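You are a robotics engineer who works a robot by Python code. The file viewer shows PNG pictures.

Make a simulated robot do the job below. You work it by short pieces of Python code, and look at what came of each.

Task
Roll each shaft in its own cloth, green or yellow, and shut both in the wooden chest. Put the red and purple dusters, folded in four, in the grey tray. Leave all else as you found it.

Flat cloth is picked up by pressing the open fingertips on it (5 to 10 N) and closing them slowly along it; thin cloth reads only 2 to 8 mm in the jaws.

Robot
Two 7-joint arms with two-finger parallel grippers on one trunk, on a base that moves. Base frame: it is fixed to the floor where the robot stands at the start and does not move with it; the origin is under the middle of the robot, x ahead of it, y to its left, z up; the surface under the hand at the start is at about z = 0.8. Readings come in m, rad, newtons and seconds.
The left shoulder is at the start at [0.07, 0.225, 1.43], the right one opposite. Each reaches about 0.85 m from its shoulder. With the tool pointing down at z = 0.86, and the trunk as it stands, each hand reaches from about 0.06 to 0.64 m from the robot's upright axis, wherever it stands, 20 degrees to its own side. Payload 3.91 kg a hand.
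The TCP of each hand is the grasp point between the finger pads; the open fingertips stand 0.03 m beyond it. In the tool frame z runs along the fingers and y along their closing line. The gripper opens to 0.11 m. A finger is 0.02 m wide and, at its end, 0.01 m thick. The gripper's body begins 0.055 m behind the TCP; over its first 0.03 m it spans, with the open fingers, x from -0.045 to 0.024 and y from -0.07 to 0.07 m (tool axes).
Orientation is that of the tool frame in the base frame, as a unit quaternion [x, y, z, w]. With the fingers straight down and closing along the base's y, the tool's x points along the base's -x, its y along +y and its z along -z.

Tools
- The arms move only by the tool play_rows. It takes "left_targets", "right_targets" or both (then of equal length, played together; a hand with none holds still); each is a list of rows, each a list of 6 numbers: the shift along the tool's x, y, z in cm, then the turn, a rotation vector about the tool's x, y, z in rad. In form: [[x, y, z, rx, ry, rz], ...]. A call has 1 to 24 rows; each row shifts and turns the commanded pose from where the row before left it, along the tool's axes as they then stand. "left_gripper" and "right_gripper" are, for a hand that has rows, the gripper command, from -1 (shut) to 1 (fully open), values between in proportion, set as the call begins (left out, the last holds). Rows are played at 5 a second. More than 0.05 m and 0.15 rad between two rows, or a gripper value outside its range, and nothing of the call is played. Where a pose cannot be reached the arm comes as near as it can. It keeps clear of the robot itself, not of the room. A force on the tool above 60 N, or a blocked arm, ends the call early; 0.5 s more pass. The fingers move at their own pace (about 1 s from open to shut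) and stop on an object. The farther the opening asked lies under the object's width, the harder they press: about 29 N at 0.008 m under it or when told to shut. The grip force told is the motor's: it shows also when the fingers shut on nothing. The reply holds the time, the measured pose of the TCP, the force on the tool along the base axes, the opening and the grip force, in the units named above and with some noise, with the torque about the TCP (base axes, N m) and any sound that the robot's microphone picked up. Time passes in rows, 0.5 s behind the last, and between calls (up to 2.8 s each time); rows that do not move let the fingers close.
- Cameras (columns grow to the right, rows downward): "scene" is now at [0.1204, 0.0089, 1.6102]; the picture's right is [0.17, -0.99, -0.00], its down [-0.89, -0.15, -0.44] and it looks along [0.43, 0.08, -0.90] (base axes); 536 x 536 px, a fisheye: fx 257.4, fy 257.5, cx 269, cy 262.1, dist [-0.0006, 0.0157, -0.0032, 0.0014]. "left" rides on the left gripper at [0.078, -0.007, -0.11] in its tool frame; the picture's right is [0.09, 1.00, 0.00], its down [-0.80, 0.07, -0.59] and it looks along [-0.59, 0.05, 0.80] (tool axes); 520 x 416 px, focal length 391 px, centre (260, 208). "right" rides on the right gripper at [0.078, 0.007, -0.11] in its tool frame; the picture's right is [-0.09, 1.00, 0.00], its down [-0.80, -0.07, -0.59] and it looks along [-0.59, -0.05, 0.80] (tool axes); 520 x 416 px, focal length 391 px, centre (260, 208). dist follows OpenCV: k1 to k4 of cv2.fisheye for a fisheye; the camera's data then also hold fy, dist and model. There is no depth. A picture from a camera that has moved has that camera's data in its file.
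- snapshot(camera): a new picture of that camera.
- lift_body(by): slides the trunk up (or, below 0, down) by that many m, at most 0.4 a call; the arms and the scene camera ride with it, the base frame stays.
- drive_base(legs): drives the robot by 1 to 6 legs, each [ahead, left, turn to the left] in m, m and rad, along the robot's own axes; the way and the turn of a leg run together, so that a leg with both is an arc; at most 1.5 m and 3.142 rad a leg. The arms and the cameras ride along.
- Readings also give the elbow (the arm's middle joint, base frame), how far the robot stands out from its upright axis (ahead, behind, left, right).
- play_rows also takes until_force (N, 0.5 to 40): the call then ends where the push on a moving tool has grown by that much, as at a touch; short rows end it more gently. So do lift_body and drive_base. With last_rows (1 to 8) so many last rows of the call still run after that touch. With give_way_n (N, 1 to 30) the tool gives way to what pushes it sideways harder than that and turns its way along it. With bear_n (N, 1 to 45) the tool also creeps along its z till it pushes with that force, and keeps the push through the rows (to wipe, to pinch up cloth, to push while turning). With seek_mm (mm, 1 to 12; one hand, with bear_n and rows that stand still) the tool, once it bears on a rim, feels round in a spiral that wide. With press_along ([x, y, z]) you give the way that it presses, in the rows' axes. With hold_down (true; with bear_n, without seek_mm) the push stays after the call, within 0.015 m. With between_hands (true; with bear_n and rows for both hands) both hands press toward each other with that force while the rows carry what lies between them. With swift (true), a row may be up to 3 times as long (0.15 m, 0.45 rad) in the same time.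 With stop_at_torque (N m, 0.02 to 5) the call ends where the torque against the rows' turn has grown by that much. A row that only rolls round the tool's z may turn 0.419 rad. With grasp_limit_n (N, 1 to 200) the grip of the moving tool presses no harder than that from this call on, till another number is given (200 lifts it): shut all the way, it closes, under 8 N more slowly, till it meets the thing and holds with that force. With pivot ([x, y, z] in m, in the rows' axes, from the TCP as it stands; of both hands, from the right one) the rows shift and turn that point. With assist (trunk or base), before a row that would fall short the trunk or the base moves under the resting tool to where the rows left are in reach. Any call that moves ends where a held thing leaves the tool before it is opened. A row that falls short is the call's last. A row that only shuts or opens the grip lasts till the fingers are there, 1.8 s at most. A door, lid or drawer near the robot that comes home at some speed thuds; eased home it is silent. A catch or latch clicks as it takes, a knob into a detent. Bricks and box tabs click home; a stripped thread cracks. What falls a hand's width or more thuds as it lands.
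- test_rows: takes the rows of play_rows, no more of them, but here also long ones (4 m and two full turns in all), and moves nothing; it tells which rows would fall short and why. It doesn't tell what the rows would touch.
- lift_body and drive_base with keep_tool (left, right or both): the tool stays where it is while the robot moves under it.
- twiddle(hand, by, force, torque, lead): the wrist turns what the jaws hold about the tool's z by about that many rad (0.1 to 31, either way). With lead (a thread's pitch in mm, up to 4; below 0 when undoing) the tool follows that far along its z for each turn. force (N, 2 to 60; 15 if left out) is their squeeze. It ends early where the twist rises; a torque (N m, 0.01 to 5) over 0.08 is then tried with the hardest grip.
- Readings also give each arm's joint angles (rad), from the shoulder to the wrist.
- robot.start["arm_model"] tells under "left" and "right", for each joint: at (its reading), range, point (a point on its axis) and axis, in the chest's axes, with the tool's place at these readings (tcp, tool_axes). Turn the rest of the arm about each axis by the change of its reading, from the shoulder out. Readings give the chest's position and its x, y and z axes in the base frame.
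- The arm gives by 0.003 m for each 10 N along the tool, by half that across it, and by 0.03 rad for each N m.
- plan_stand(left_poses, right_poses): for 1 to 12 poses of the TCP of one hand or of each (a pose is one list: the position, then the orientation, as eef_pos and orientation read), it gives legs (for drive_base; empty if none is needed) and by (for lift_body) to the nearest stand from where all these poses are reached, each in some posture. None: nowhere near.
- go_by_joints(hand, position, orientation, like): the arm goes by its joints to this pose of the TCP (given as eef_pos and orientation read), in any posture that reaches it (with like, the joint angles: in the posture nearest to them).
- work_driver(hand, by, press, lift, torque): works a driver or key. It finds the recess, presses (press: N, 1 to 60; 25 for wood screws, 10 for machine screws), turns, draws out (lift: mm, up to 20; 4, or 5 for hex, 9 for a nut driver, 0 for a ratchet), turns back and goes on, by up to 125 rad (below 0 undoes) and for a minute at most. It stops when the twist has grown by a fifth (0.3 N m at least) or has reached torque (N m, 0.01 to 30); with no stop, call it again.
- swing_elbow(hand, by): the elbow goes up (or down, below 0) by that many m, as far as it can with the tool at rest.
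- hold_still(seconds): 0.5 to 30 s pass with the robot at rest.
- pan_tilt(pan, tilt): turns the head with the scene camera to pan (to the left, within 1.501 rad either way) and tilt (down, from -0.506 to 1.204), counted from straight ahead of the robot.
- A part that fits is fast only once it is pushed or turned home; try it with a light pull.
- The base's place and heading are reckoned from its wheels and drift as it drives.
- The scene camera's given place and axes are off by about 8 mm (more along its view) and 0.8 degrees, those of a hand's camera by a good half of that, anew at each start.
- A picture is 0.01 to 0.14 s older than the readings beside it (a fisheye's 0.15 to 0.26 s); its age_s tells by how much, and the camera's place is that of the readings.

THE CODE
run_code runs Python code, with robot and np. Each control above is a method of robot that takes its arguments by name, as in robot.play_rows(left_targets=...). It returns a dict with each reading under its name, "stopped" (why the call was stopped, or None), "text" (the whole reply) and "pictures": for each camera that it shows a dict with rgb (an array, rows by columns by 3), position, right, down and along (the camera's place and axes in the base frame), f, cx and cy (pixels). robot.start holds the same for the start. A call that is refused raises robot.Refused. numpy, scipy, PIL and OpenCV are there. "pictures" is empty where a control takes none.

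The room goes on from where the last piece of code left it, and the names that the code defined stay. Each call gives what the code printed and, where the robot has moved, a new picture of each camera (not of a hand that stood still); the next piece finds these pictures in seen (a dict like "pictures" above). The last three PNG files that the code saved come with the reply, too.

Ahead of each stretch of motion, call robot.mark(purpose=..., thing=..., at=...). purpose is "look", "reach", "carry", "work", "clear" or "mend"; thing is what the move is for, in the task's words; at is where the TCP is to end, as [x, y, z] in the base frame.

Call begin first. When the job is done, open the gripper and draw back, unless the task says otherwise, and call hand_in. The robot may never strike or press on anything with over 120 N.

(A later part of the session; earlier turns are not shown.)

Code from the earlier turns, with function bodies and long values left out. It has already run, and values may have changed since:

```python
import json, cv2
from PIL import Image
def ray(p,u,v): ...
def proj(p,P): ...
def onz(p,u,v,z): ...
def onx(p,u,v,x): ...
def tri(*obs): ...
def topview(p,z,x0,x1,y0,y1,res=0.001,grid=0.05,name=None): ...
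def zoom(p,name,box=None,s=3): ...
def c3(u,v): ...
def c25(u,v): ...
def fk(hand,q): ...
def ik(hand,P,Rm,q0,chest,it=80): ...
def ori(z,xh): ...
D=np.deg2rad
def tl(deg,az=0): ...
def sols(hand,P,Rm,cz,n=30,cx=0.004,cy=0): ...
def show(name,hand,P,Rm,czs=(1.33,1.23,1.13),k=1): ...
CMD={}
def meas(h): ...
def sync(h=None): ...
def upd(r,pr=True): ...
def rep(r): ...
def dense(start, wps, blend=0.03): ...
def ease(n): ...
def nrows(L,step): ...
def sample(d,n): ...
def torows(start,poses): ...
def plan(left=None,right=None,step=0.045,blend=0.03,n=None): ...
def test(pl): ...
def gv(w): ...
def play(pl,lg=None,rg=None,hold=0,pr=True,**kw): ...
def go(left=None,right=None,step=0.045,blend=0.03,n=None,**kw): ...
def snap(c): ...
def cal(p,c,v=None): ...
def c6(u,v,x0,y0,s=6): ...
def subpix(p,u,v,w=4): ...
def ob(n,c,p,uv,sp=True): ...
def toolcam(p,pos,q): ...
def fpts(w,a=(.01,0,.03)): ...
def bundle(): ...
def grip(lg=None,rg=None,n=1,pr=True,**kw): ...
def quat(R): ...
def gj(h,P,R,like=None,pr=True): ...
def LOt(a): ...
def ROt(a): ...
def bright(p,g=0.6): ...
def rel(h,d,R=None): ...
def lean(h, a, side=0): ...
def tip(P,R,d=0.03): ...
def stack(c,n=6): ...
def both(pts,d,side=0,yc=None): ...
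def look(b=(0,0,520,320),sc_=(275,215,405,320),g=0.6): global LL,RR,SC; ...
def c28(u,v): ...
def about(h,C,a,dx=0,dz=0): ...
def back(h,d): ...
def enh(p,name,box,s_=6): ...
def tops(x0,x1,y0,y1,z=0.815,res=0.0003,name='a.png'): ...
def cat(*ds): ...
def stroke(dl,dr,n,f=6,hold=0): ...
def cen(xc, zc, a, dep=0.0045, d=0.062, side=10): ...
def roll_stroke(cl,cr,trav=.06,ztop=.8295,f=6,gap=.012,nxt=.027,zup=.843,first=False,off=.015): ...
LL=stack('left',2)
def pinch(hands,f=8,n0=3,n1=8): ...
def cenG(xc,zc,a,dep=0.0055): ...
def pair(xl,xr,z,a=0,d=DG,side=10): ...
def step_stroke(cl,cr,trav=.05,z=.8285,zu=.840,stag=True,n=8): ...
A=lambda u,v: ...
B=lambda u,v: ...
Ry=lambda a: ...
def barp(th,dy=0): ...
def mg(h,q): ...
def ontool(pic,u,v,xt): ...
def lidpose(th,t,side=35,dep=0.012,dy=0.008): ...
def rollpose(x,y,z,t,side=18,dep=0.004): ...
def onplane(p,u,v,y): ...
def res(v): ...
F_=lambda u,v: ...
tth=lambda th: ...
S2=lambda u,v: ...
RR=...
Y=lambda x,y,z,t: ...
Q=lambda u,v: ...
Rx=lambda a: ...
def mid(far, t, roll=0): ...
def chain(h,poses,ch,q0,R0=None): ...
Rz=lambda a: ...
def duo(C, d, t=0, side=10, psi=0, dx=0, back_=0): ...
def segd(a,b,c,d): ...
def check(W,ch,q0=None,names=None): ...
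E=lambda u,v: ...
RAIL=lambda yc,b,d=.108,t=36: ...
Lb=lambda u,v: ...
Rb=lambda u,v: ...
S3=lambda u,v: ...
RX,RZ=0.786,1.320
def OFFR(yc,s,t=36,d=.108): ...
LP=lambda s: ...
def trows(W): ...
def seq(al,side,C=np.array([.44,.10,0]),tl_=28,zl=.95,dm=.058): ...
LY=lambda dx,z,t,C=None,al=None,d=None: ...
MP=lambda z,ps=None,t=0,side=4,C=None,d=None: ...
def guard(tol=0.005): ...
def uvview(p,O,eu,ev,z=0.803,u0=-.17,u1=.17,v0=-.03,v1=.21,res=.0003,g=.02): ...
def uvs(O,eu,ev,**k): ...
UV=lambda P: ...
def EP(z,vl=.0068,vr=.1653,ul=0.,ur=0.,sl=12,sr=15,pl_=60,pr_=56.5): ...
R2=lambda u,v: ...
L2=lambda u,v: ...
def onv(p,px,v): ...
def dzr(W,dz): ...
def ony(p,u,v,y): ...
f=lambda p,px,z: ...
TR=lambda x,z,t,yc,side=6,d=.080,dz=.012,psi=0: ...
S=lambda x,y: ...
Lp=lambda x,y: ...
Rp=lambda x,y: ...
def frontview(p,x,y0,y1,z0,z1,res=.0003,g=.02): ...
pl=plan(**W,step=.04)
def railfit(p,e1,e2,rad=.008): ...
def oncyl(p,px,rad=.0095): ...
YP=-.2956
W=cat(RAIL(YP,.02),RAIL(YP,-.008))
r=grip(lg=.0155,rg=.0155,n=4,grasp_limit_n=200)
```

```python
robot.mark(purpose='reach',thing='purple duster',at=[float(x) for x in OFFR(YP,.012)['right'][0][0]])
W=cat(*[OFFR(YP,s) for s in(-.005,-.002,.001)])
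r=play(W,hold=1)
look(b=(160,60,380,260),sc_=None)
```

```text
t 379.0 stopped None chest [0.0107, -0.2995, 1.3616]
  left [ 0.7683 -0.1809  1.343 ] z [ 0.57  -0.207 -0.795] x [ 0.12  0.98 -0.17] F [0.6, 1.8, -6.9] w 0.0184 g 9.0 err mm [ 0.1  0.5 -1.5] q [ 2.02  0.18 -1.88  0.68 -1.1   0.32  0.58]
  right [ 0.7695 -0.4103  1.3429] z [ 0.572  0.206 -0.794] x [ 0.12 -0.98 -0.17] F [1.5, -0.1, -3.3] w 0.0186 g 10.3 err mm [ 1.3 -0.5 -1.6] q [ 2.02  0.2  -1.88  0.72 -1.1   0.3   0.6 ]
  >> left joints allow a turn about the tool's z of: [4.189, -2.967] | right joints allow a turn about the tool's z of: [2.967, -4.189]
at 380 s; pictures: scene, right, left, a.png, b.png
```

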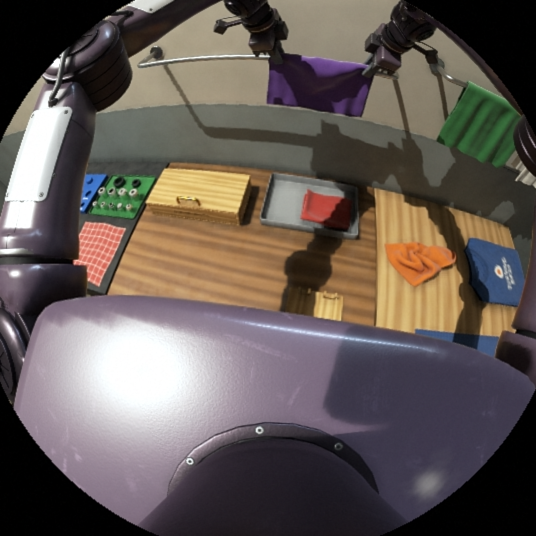

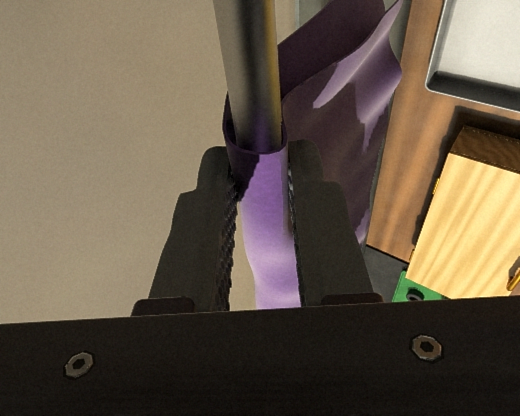

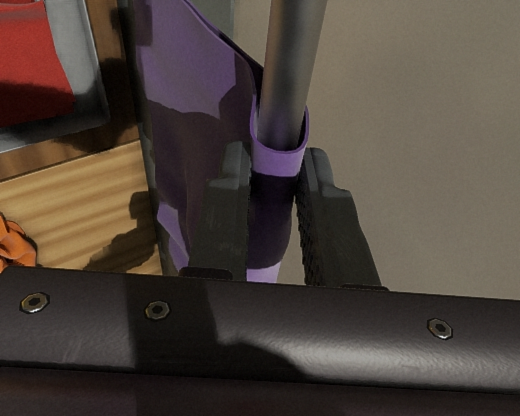

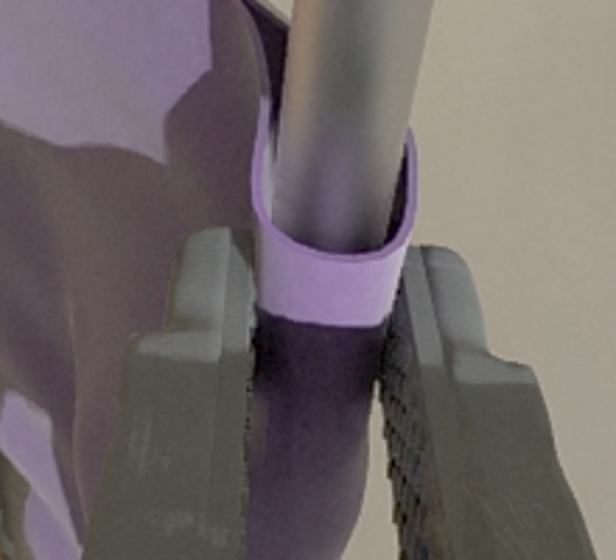

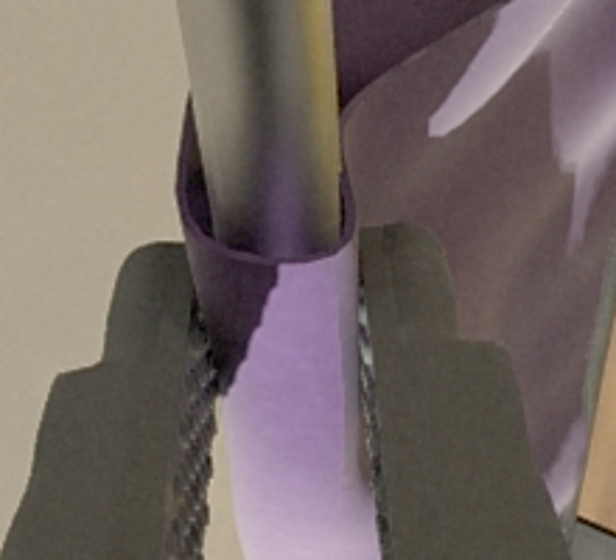

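```python
W=cat(*[OFFR(YP,s) for s in(.001,.001,.003,.005,.007,.009,.0105,.012)])
r=play(W,lg=0.0,rg=0.0,hold=2)
look(b=(160,60,380,260),sc_=None)
```

```text
t 383.7 stopped None chest [0.0081, -0.2998, 1.3611]
  left [ 0.7614 -0.1813  1.3528] z [ 0.575 -0.212 -0.79 ] x [ 0.13  0.98 -0.17] F [0.4, -0.2, -1.0] w 0.0106 g 26.6 err mm [-0.3  0.1 -0.6] q [ 2.03  0.2  -1.86  0.72 -1.1   0.31  0.58]
  right [ 0.7603 -0.4105  1.3537] z [ 0.574  0.206 -0.792] x [ 0.12 -0.98 -0.17] F [-5.4, -1.0, 0.5] w 0.0079 g 18.5 err mm [-1.4 -0.7  0.3] q [ 2.06  0.22 -1.92  0.78 -1.08  0.33  0.65]
  >> left joints allow a turn about the tool's z of: [4.189, -2.967] | right joints allow a turn about the tool's z of: [2.793, -4.189]
at 384 s; pictures: scene, right, left, a.png, b.png
```

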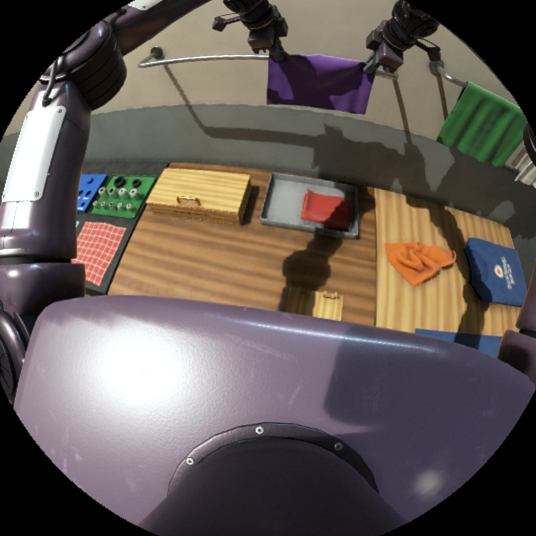

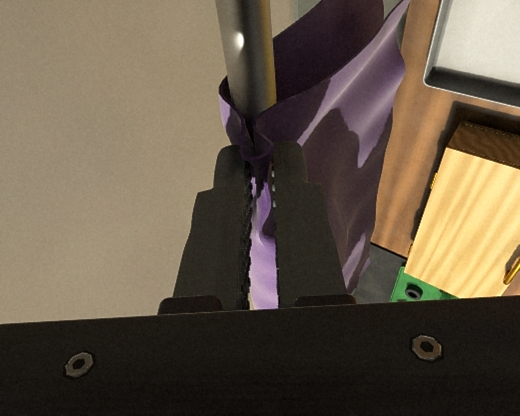

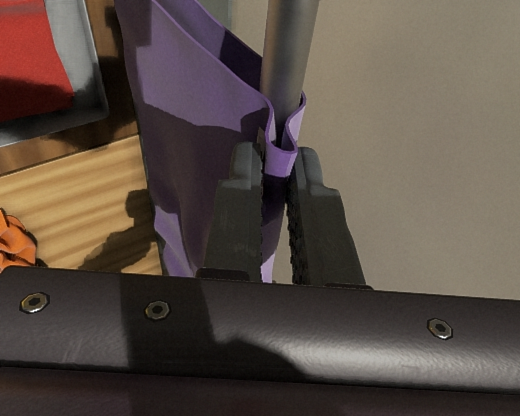

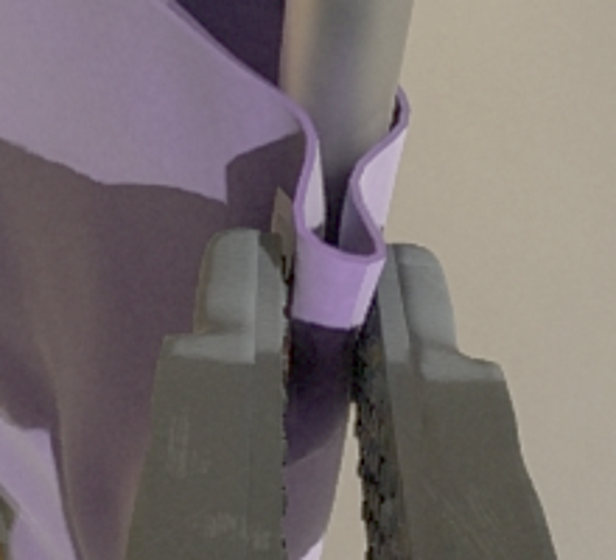

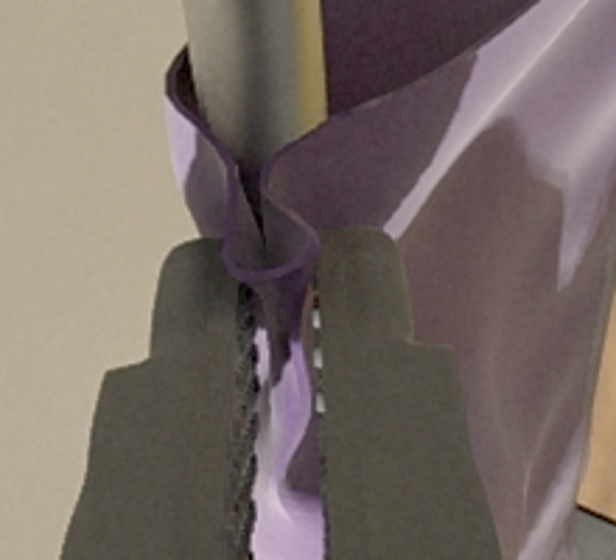

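```python
W=cat(*[OFFR(YP,s) for s in(.0125,.013,.014,.015)])
r=play(W,hold=3)
look(b=(160,60,380,260),sc_=None)
```

```text
t 386.6 stopped None chest [0.0091, -0.2997, 1.3611]
  left [ 0.7602 -0.181   1.3556] z [ 0.575 -0.212 -0.79 ] x [ 0.13  0.98 -0.17] F [0.6, -2.0, -2.1] w 0.0106 g 27.0 err mm [ 0.3  0.4 -0.3] q [ 2.04  0.21 -1.86  0.73 -1.11  0.31  0.58]
  right [ 0.7594 -0.4107  1.3555] z [ 0.574  0.206 -0.792] x [ 0.12 -0.98 -0.17] F [-1.9, 0.5, 0.0] w 0.0074 g 17.4 err mm [-0.5 -0.9 -0.4] q [ 2.07  0.23 -1.91  0.79 -1.09  0.32  0.65]
  >> left joints allow a turn about the tool's z of: [4.189, -2.967] | right joints allow a turn about the tool's z of: [2.793, -4.189]
at 387 s; pictures: scene, a.png, b.png
```

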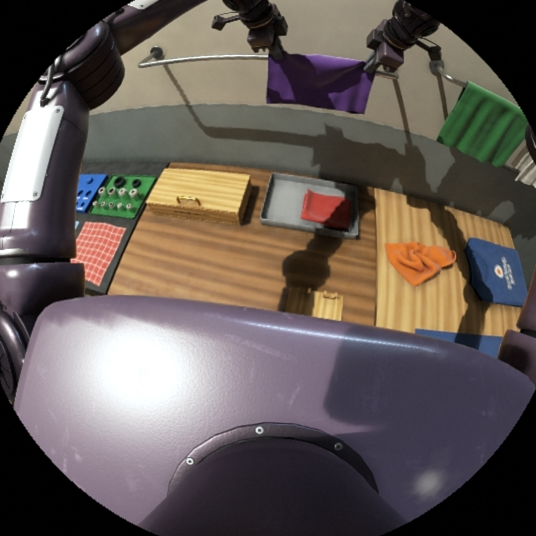

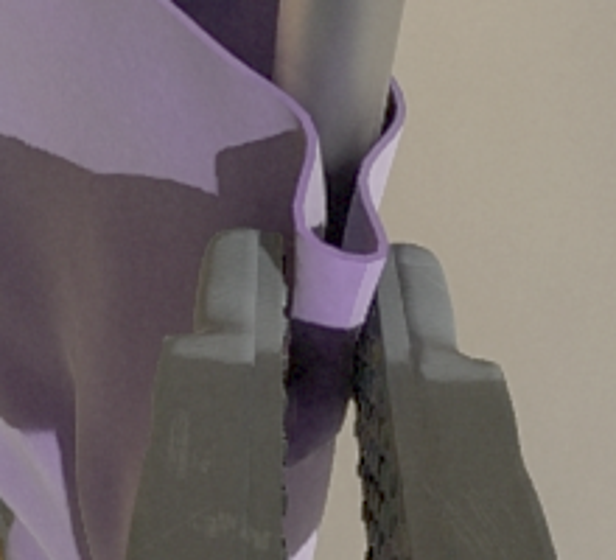

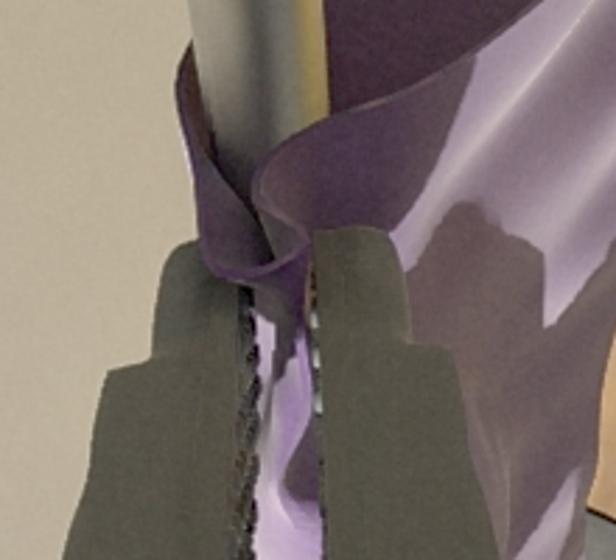

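```python
print(gv(0.0))
r=grip(lg=0.0,rg=0.0,n=6,grasp_limit_n=40)
look(b=(160,60,380,260),sc_=None)
```

```text
-1.0
t 388.3 stopped None chest [0.0089, -0.2997, 1.3611]
  left [ 0.7601 -0.181   1.3555] z [ 0.575 -0.212 -0.79 ] x [ 0.13  0.98 -0.17] F [0.6, -1.9, -2.1] w 0.0106 g 26.6 err mm [ 0.2  0.4 -0.4] q [ 2.04  0.2  -1.86  0.73 -1.11  0.31  0.58]
  right [ 0.7594 -0.4106  1.3554] z [ 0.574  0.206 -0.792] x [ 0.12 -0.98 -0.17] F [-1.8, 0.5, 0.0] w 0.0074 g 17.1 err mm [-0.5 -0.8 -0.5] q [ 2.07  0.23 -1.91  0.79 -1.09  0.32  0.65]
  >> left joints allow a turn about the tool's z of: [4.189, -2.967] | right joints allow a turn about the tool's z of: [2.793, -4.189]
at 388 s; pictures: scene, a.png, b.png
```

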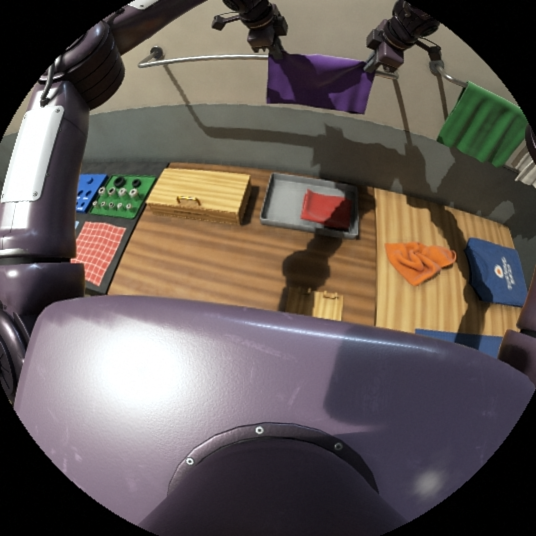

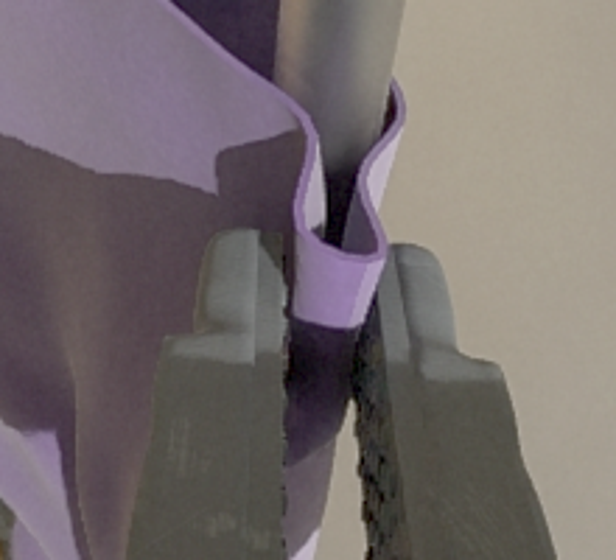

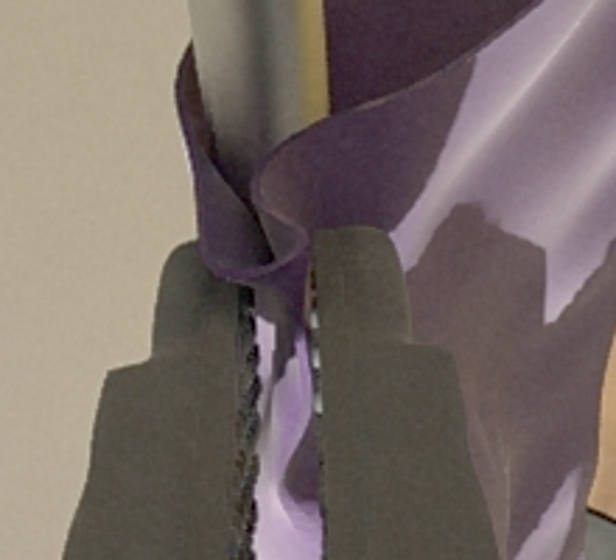

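```python
r=grip(lg=0.0,rg=0.0,n=5,grasp_limit_n=22)
print(r['text'][:400])
look(b=(160,60,380,260),sc_=None)
```

```text
t 389.4 stopped None chest [0.0086, -0.2997, 1.3611]
  left [ 0.76   -0.1809  1.3556] z [ 0.575 -0.212 -0.79 ] x [ 0.13  0.98 -0.17] F [0.6, -2.0, -2.1] w 0.0106 g 27.1 err mm [ 0.1  0.5 -0.3] q [ 2.04  0.2  -1.86  0.73 -1.11  0.31  0.58]
  right [ 0.7594 -0.4107  1.3554] z [ 0.574  0.206 -0.792] x [ 0.12 -0.98 -0.17] F [-2.7, 0.9, 1.4] w 0.0058 g 19.9 err mm [-0.5 -0.9 -0.5] q [ 2.06  0.23 -1.91  0.78 -1.09  0.33  0.64]
  >> left joints allow a turn about the tool's z of: [4.189, -2.967] | right joints allow a turn about the tool's z of: [2.793, -4.189]
time: 389.4
left_eef_pos: [0.76, -0.1809, 1.3556]
left_orientation: [0.692, 0.645, 0.146, 0.289]
left_ft_force: [0.6, -2.0, -2.1]
left_mean force: [0.58, -1.92, -2.07]
left_torque: [0.23, 0.03, 0.12]
left_grip_width: 0.0106
left_grip_force: 27.1
left_joint angles: [2.037, 0.204, -1.857, 0.726, -1.112, 0.309, 0.583]
left_elbow: [0.337, -0.029, 1.49]
right_eef_pos: [0.7594, -0.4107, 1.3554]
right_or
at 389 s; pictures: scene, a.png, b.png
```

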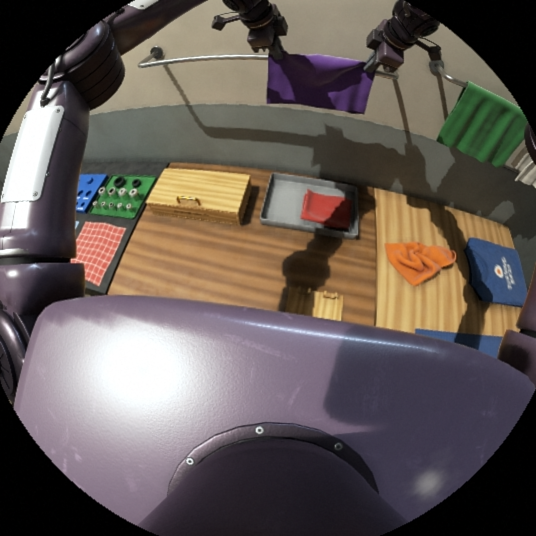

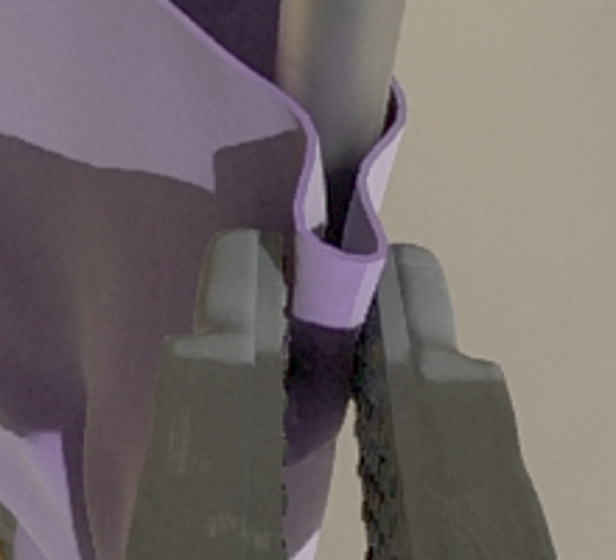

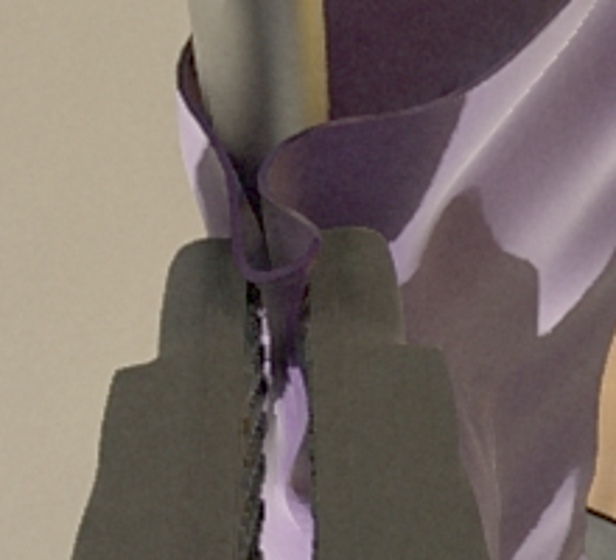

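```python
HP=lambda x,z,t,y=YP,d=.108,psi=0:duo([x,y,z],d,t,12,psi)
W=cat(HP(.765,1.365,36),HP(.735,1.44,38),HP(.675,1.485,42),HP(.60,1.44,36),HP(.56,1.33,25))
pl=plan(**W,step=.022);print(len(pl['left']));r=test(pl)
if 'every row' in r['text']:
    robot.mark(purpose='carry',thing='purple duster',at=[float(x) for x in W['right'][-1][0]])
    r=play(pl,hold=1);guard()
    look(sc_=(210,20,420,200))
```

```text
21
test: every row is in reach
t 395.0 stopped None chest [0.0071, -0.2998, 1.3618]
  left [ 0.5475 -0.1804  1.3569] z [ 0.409 -0.207 -0.889] x [ 0.09  0.98 -0.19] F [0.2, -1.4, -1.0] w 0.0106 g 27.0 err mm [-0.1  1.   0.3] q [ 2.4   0.63 -1.91  1.73 -1.22  0.39  1.12]
  right [ 0.5478 -0.4095  1.3565] z [ 0.415  0.208 -0.886] x [ 0.08 -0.98 -0.19] F [-0.4, -0.9, -0.1] w 0.0026 g 28.6 err mm [ 0.2  0.3 -0.1] q [ 2.38  0.65 -1.88  1.74 -1.24  0.36  1.14]
  >> left joints allow a turn about the tool's z of: [4.363, -1.92] | right joints allow a turn about the tool's z of: [1.92, -4.363]
at 395 s; pictures: scene, right, left, a.png, b.png, c.png
```

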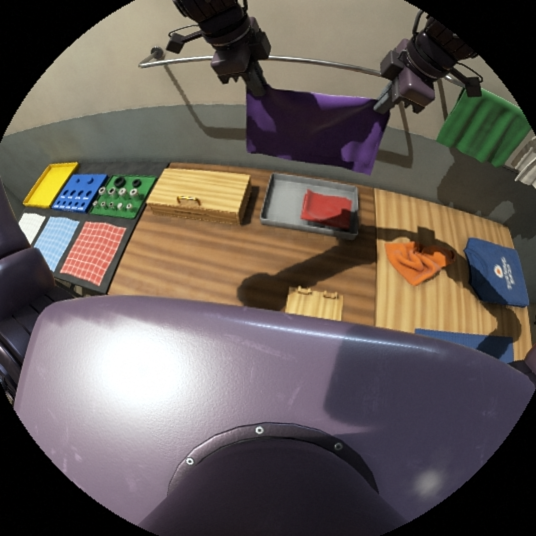

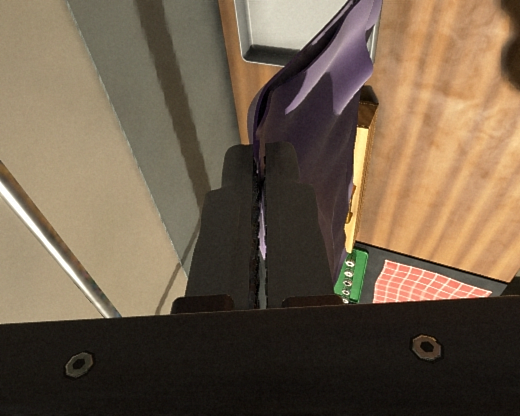

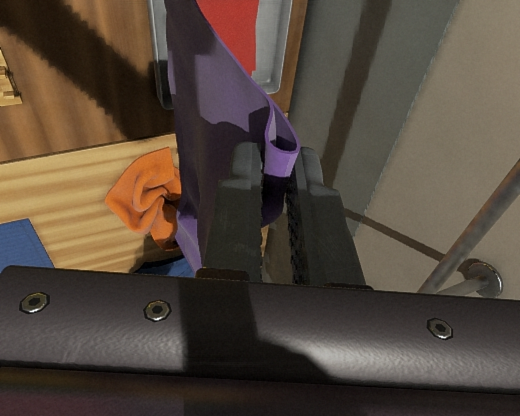

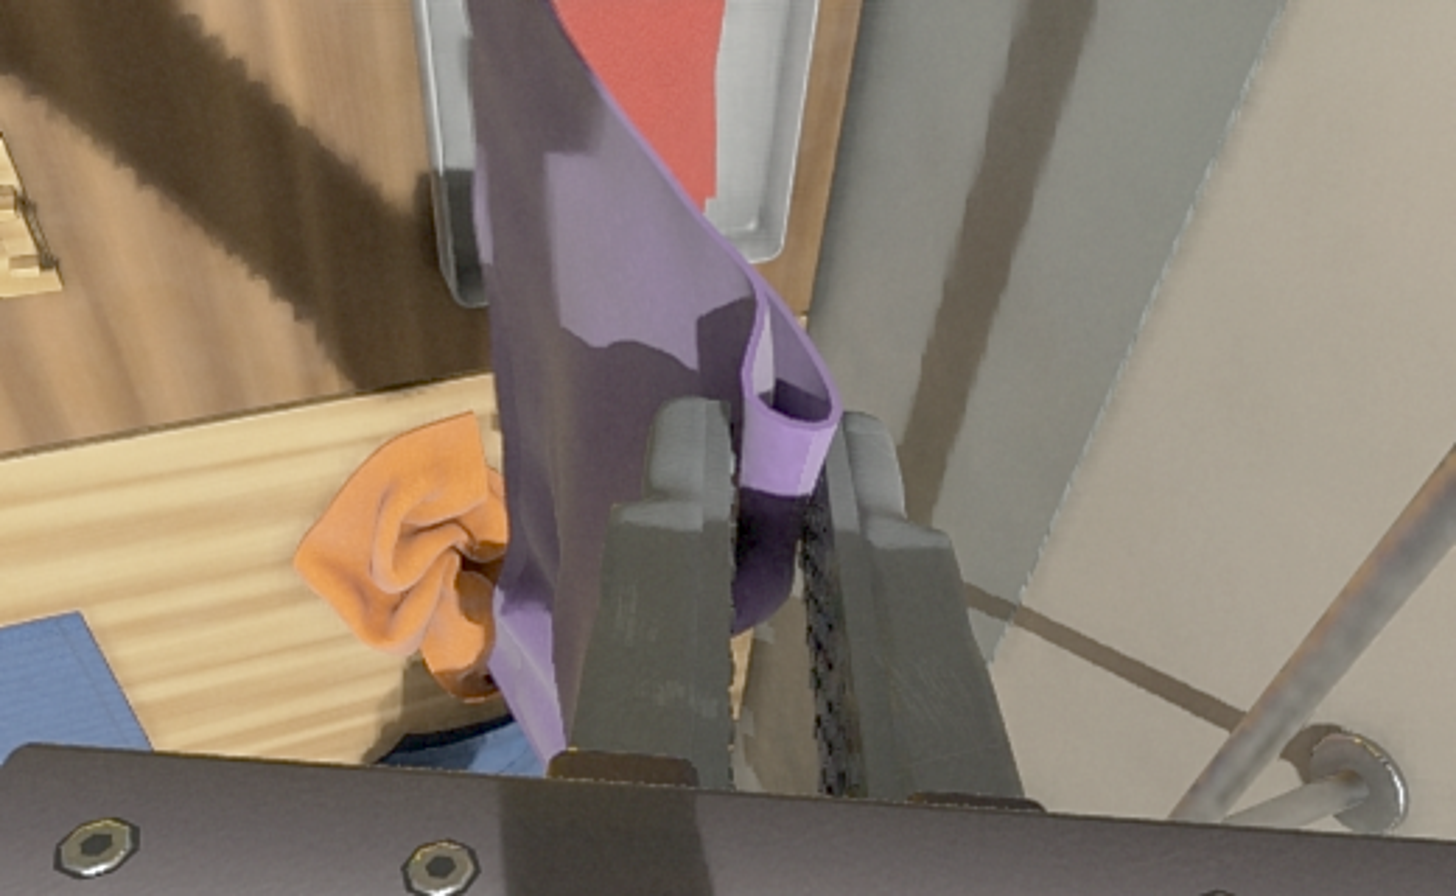

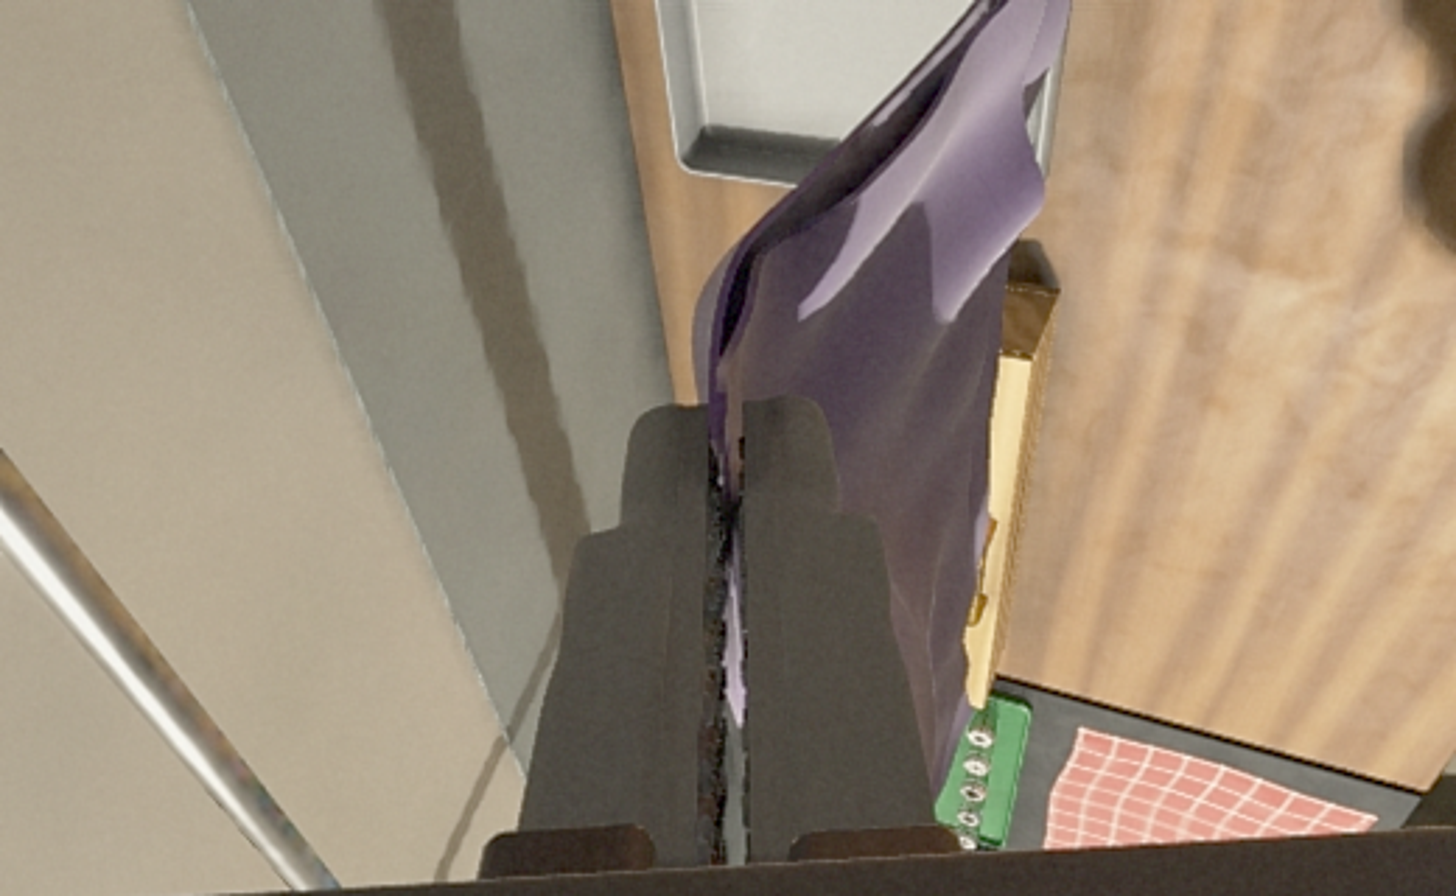

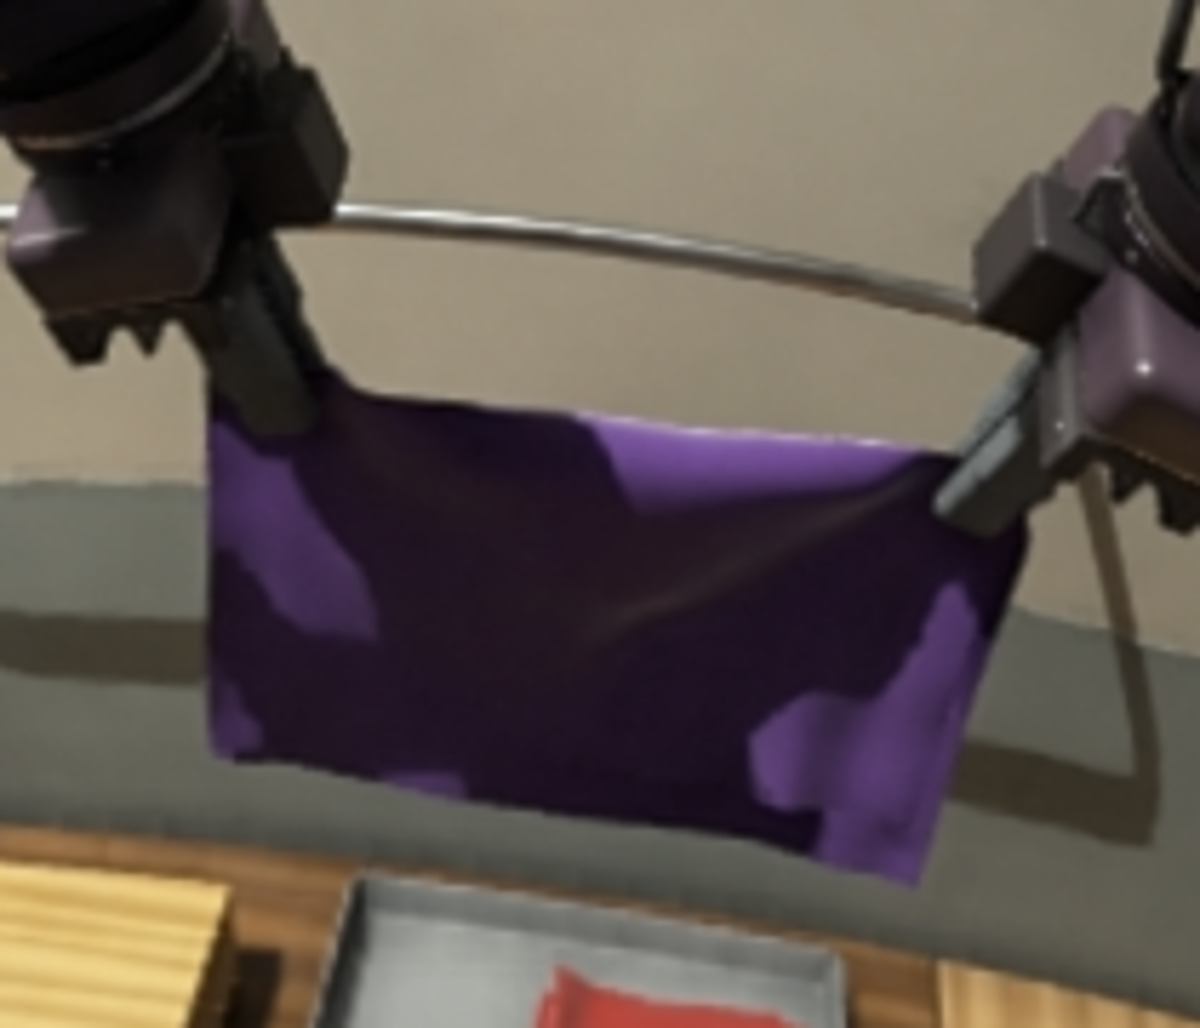

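```python
SC=stack('scene',12)
a=frontview(bright(SC,.55),.56,-.46,-.13,1.13,1.36,res=.00025)
Image.fromarray(a).save('a.png')
zoom(bright(SC,.5),'b.png',(238,130,388,185),10)
zoom(bright(RR,.5),'c.png',(300,0,420,300),4)
```

```text
at 395 s; pictures: a.png, b.png, c.png
```

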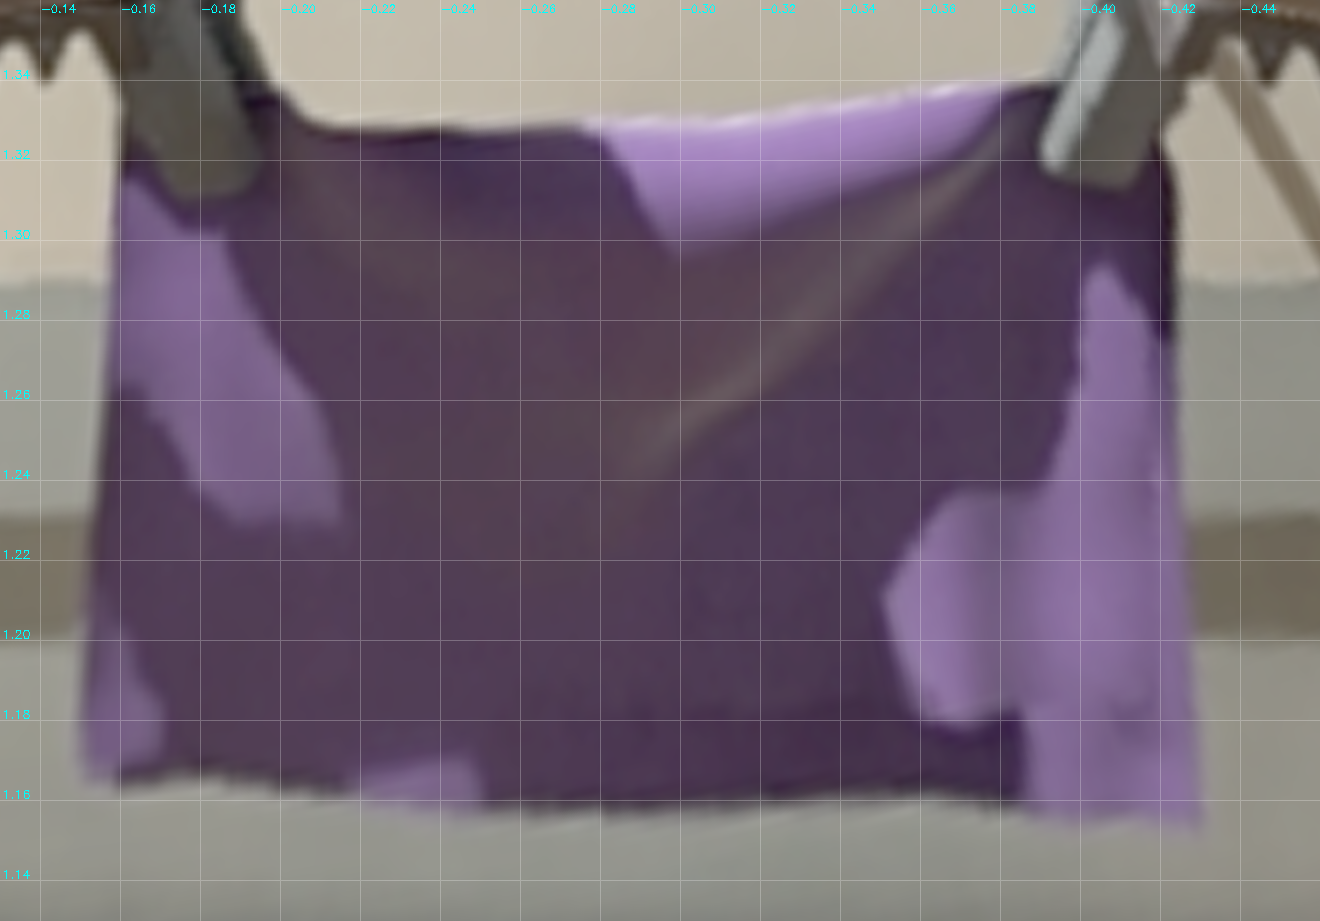

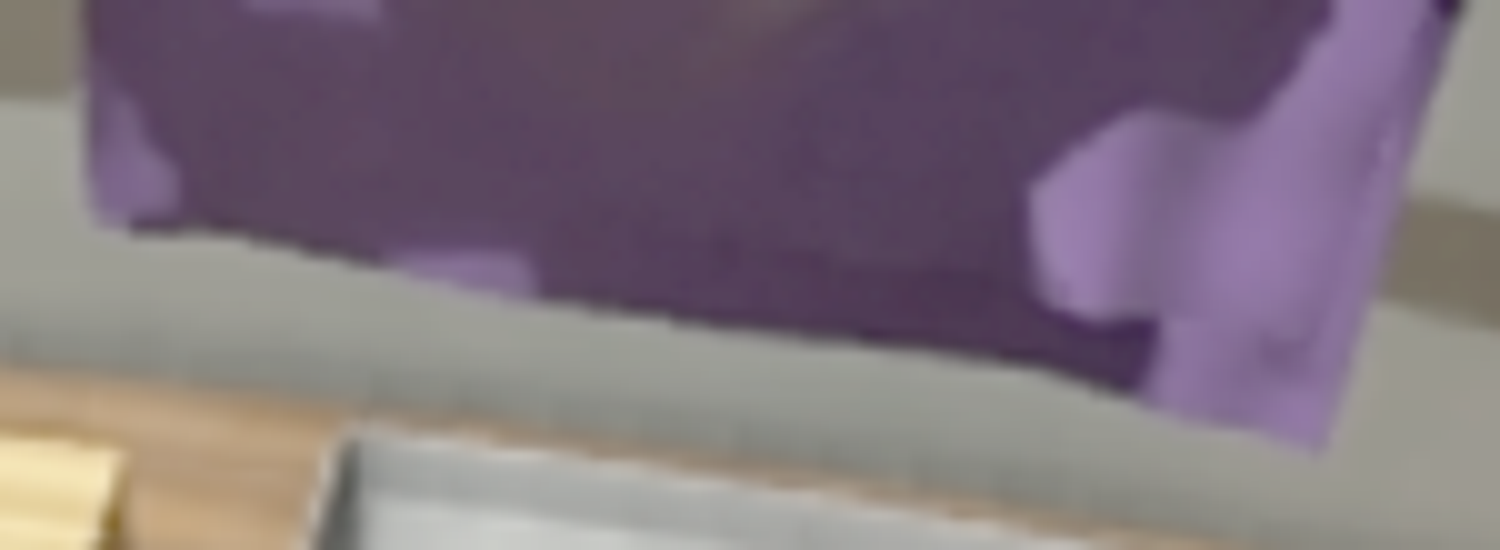

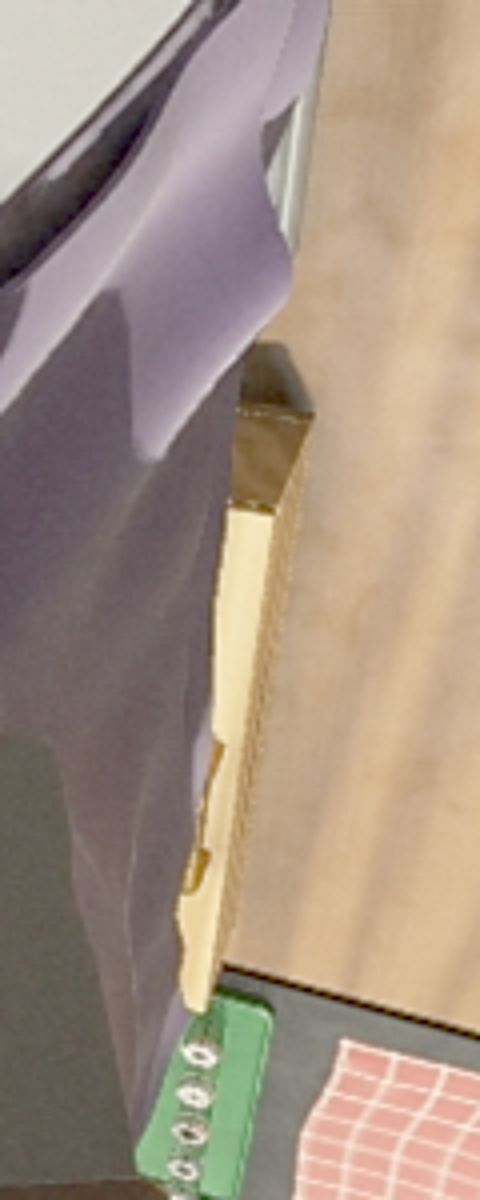

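```python
def shiftW(W,d): return {h:[(p+np.array(d,float),R) for p,R in v] for h,v in W.items()}
by0=-.2977
def layW(C,al,te=-22,d=.109):
    C=np.array([C[0],C[1],0.])
    L=lambda dx,z,t,a=al:duo(C+[0,0,z],d,t,12,a,dx)
    return cat(L(-.08,1.01,0),L(-.088,.966,-6),L(-.068,.940,-10),L(-.022,.895,-15),L(.028,.850,te+3),L(.060,.822,te+1),L(.075,.813,te))
for by,C,al in[(-.15,(.42,-.09),-60),(-.12,(.42,-.09),-60),(-.15,(.42,-.10),-45),(-.18,(.42,-.10),-45),(-.2977,(.42,-.10),-45)]:
    mid=duo([.47,(by+C[1])/2,1.12],.109,10,12,al/2)
    W=shiftW(cat(mid,layW(C,al)),[0,by0-by,.09])
    print(by,C,al,trows(W)[:500])
```

```text
-0.15 (0.42, -0.09) -60 left hand would fall short: row 6, 7, 8 (row 6: joint 3 at its end (1 is at the shoulder); short by 0.006 m and 0.0 rad; another posture of the arm reaches the last pose; with assist the robot looks for a place from which the rows are in reach)
right hand would fall short: row 2, 3 (row 2: joint 5, 7 at its end (1 is at the shoulder); short by 0.042 m and 0.105 rad; another posture of the arm reaches the last pose; with assist the robot looks for a place from which the rows are in reach)
-0.12 (0.42, -0.09) -60 left hand would fall short: row 6, 7, 8 (row 6: joint 3, 5 at its end (1 is at the shoulder); short by 0.012 m and 0.017 rad; the last pose is in reach with the trunk moved by -0.05 m; with assist the robot looks for a place from which the rows are in reach)
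right hand would fall short: row 2, 3 (row 2: joint 5, 7 at its end (1 is at the shoulder); short by 0.038 m and 0.105 rad; another posture of the arm reaches the last pose; with assist the robot looks for a place from which the rows are in 
-0.15 (0.42, -0.1) -45 left hand would fall short: row 7, 8 (row 7: joint 3 at its end (1 is at the shoulder); short by 0.031 m and 0.017 rad; another posture of the arm reaches the last pose; with assist the robot looks for a place from which the rows are in reach)
-0.18 (0.42, -0.1) -45 left hand would fall short: row 7, 8 (row 7: joint 3 at its end (1 is at the shoulder); short by 0.023 m and 0.017 rad; another posture of the arm reaches the last pose; with assist the robot looks for a place from which the rows are in reach)
-0.2977 (0.42, -0.1) -45 left hand would fall short: row 7, 8 (row 7: joint 3, 5 at its end (1 is at the shoulder); short by 0.012 m and 0.017 rad; another posture of the arm reaches the last pose; with assist the robot looks for a place from which the rows are in reach)
at 395 s; pictures: scene
```

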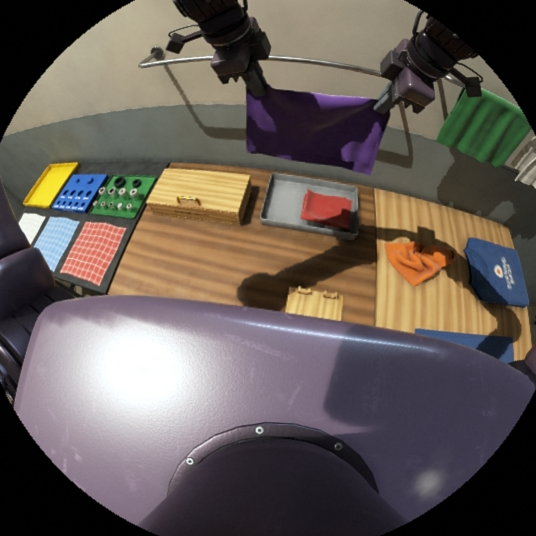

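```python
for dz,C,al,te in[(.09,(.42,-.10),-45,-14),(.14,(.42,-.10),-45,-20),(.14,(.415,-.10),-50,-20),(.18,(.415,-.10),-50,-22),(.14,(.415,-.095),-55,-20)]:
    mid=duo([.47,-.19,1.12],.109,10,12,al/2)
    W=shiftW(cat(mid,layW(C,al,te)),[0,0,dz])
    print(dz,C,al,te,trows(W)[:400])
```

```text
0.09 (0.42, -0.1) -45 -14 every row is in reach
0.14 (0.42, -0.1) -45 -20 every row is in reach
0.14 (0.415, -0.1) -50 -20 left hand would fall short: row 8 (row 8: joint 3, 5 at its end (1 is at the shoulder); short by 0.006 m and 0.0 rad; another posture of the arm reaches the last pose; with assist the robot looks for a place from which the rows are in reach)
0.18 (0.415, -0.1) -50 -22 left hand would fall short: row 8 (row 8: joint 3, 5 at its end (1 is at the shoulder); short by 0.01 m and 0.017 rad; another posture of the arm reaches the last pose; with assist the robot looks for a place from which the rows are in reach)
0.14 (0.415, -0.095) -55 -20 left hand would fall short: row 8 (row 8: joint 3, 5 at its end (1 is at the shoulder); short by 0.006 m and 0.0 rad; another posture of the arm reaches the last pose; with assist the robot looks for a place from which the rows are in reach)
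right hand would fall short: row 2 (row 2: the arm would meet the robot's body; short by 0.017 m and 0.035 rad; another posture of the arm reaches the last po
at 395 s; pictures: scene
```

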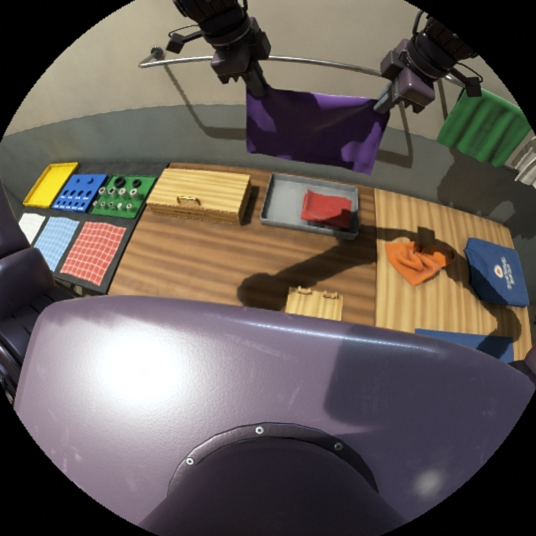

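```python
C=(.415,-.112);al=-45
Wlay=layW(C,al,-17)
im=topview(SC,.802,.22,.70,-.50,.16,res=.0005,grid=.05)
f_=np.array([np.cos(D(al)),np.sin(D(al))]);g_=np.array([-f_[1],f_[0]])
px=lambda P:(int((.16-P[1])/.0005),int((.70-P[0])/.0005))
cs=[np.array(C)+a*.09*f_+b*.14*g_ for a,b in((1,1),(1,-1),(-1,-1),(-1,1))]
cv2.polylines(im,[np.array([px(c) for c in cs])],True,(255,0,255),1);print(np.round(cs,3))
def bodypts(p,R,hw=.062):
    P=[(x,y,z) for x in np.linspace(-.045,.024,6) for y in np.linspace(-hw,hw,11) for z in(-.055,-.085)]+[(x,y,z) for x in(.06,.10) for y in(-.025,.025) for z in(-.09,-.13)]+[(x,y,z) for x in(-.01,.01) for y in(-.03,.03) for z in(.03,0,-.03)]
    return p+np.array(P)@R.T
def boxd(P,lo,hi): return np.linalg.norm(np.maximum(0,np.maximum(np.array(lo)-P,P-np.array(hi))),axis=1).min()
OBS=dict(chest=([.588,-.09,.8],[.775,.28,.884]),handle=([.585,.04,.88],[.62,.16,.925]),tray=([.61,-.5,.8],[.845,-.153,.836]),rack=([.275,-.47,.8],[.405,-.288,.842]))
for h in Wlay:
    for p,R in Wlay[h]:
        P=bodypts(p,R);print(h,np.round(p,3),{k:round(float(boxd(P,*v)),3) for k,v in OBS.items()})
    for q in P: cv2.circle(im,px(q),1,(0,255,0),-1)
Image.fromarray(im).save('a.png')
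mid=duo([.47,-.19,1.12],.109,10,12,al/2)
print(trows(shiftW(cat(mid,Wlay),[0,0,.12])))
```

```text
[[ 0.578 -0.077]
 [ 0.38  -0.275]
 [ 0.252 -0.147]
 [ 0.45   0.051]]
left [0.44  0.026 1.039] {'chest': 0.176, 'handle': 0.151, 'tray': 0.277, 'rack': 0.332}
left [0.436 0.03  0.995] {'chest': 0.151, 'handle': 0.135, 'tray': 0.258, 'rack': 0.315}
left [0.452 0.014 0.969] {'chest': 0.126, 'handle': 0.109, 'tray': 0.228, 'rack': 0.294}
left [ 0.486 -0.02   0.923] {'chest': 0.075, 'handle': 0.057, 'tray': 0.165, 'rack': 0.255}
left [ 0.521 -0.055  0.878] {'chest': 0.027, 'handle': 0.026, 'tray': 0.1, 'rack': 0.23}
left [ 0.545 -0.079  0.85 ] {'chest': 0.003, 'handle': 0.033, 'tray': 0.057, 'rack': 0.222}
left [ 0.556 -0.09   0.841] {'chest': 0.0, 'handle': 0.047, 'tray': 0.042, 'rack': 0.221}
right [ 0.277 -0.137  1.039] {'chest': 0.312, 'handle': 0.344, 'tray': 0.348, 'rack': 0.209}
right [ 0.273 -0.133  0.995] {'chest': 0.3, 'handle': 0.336, 'tray': 0.332, 'rack': 0.179}
right [ 0.289 -0.149  0.969] {'chest': 0.277, 'handle': 0.325, 'tray': 0.308, 'rack': 0.15}
right [ 0.323 -0.183  0.923] {'chest': 0.24, 'handle': 0.315, 'tray': 0.248, 'rack': 0.098}
right [ 0.358 -0.218  0.878] {'chest': 0.224, 'handle': 0.311, 'tray': 0.196, 'rack': 0.051}
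right [ 0.382 -0.242  0.85 ] {'chest': 0.221, 'handle': 0.311, 'tray': 0.162, 'rack': 0.019}
right [ 0.393 -0.253  0.841] {'chest': 0.221, 'handle': 0.312, 'tray': 0.147, 'rack': 0.009}
every row is in reach
at 395 s; pictures: scene, a.png
```

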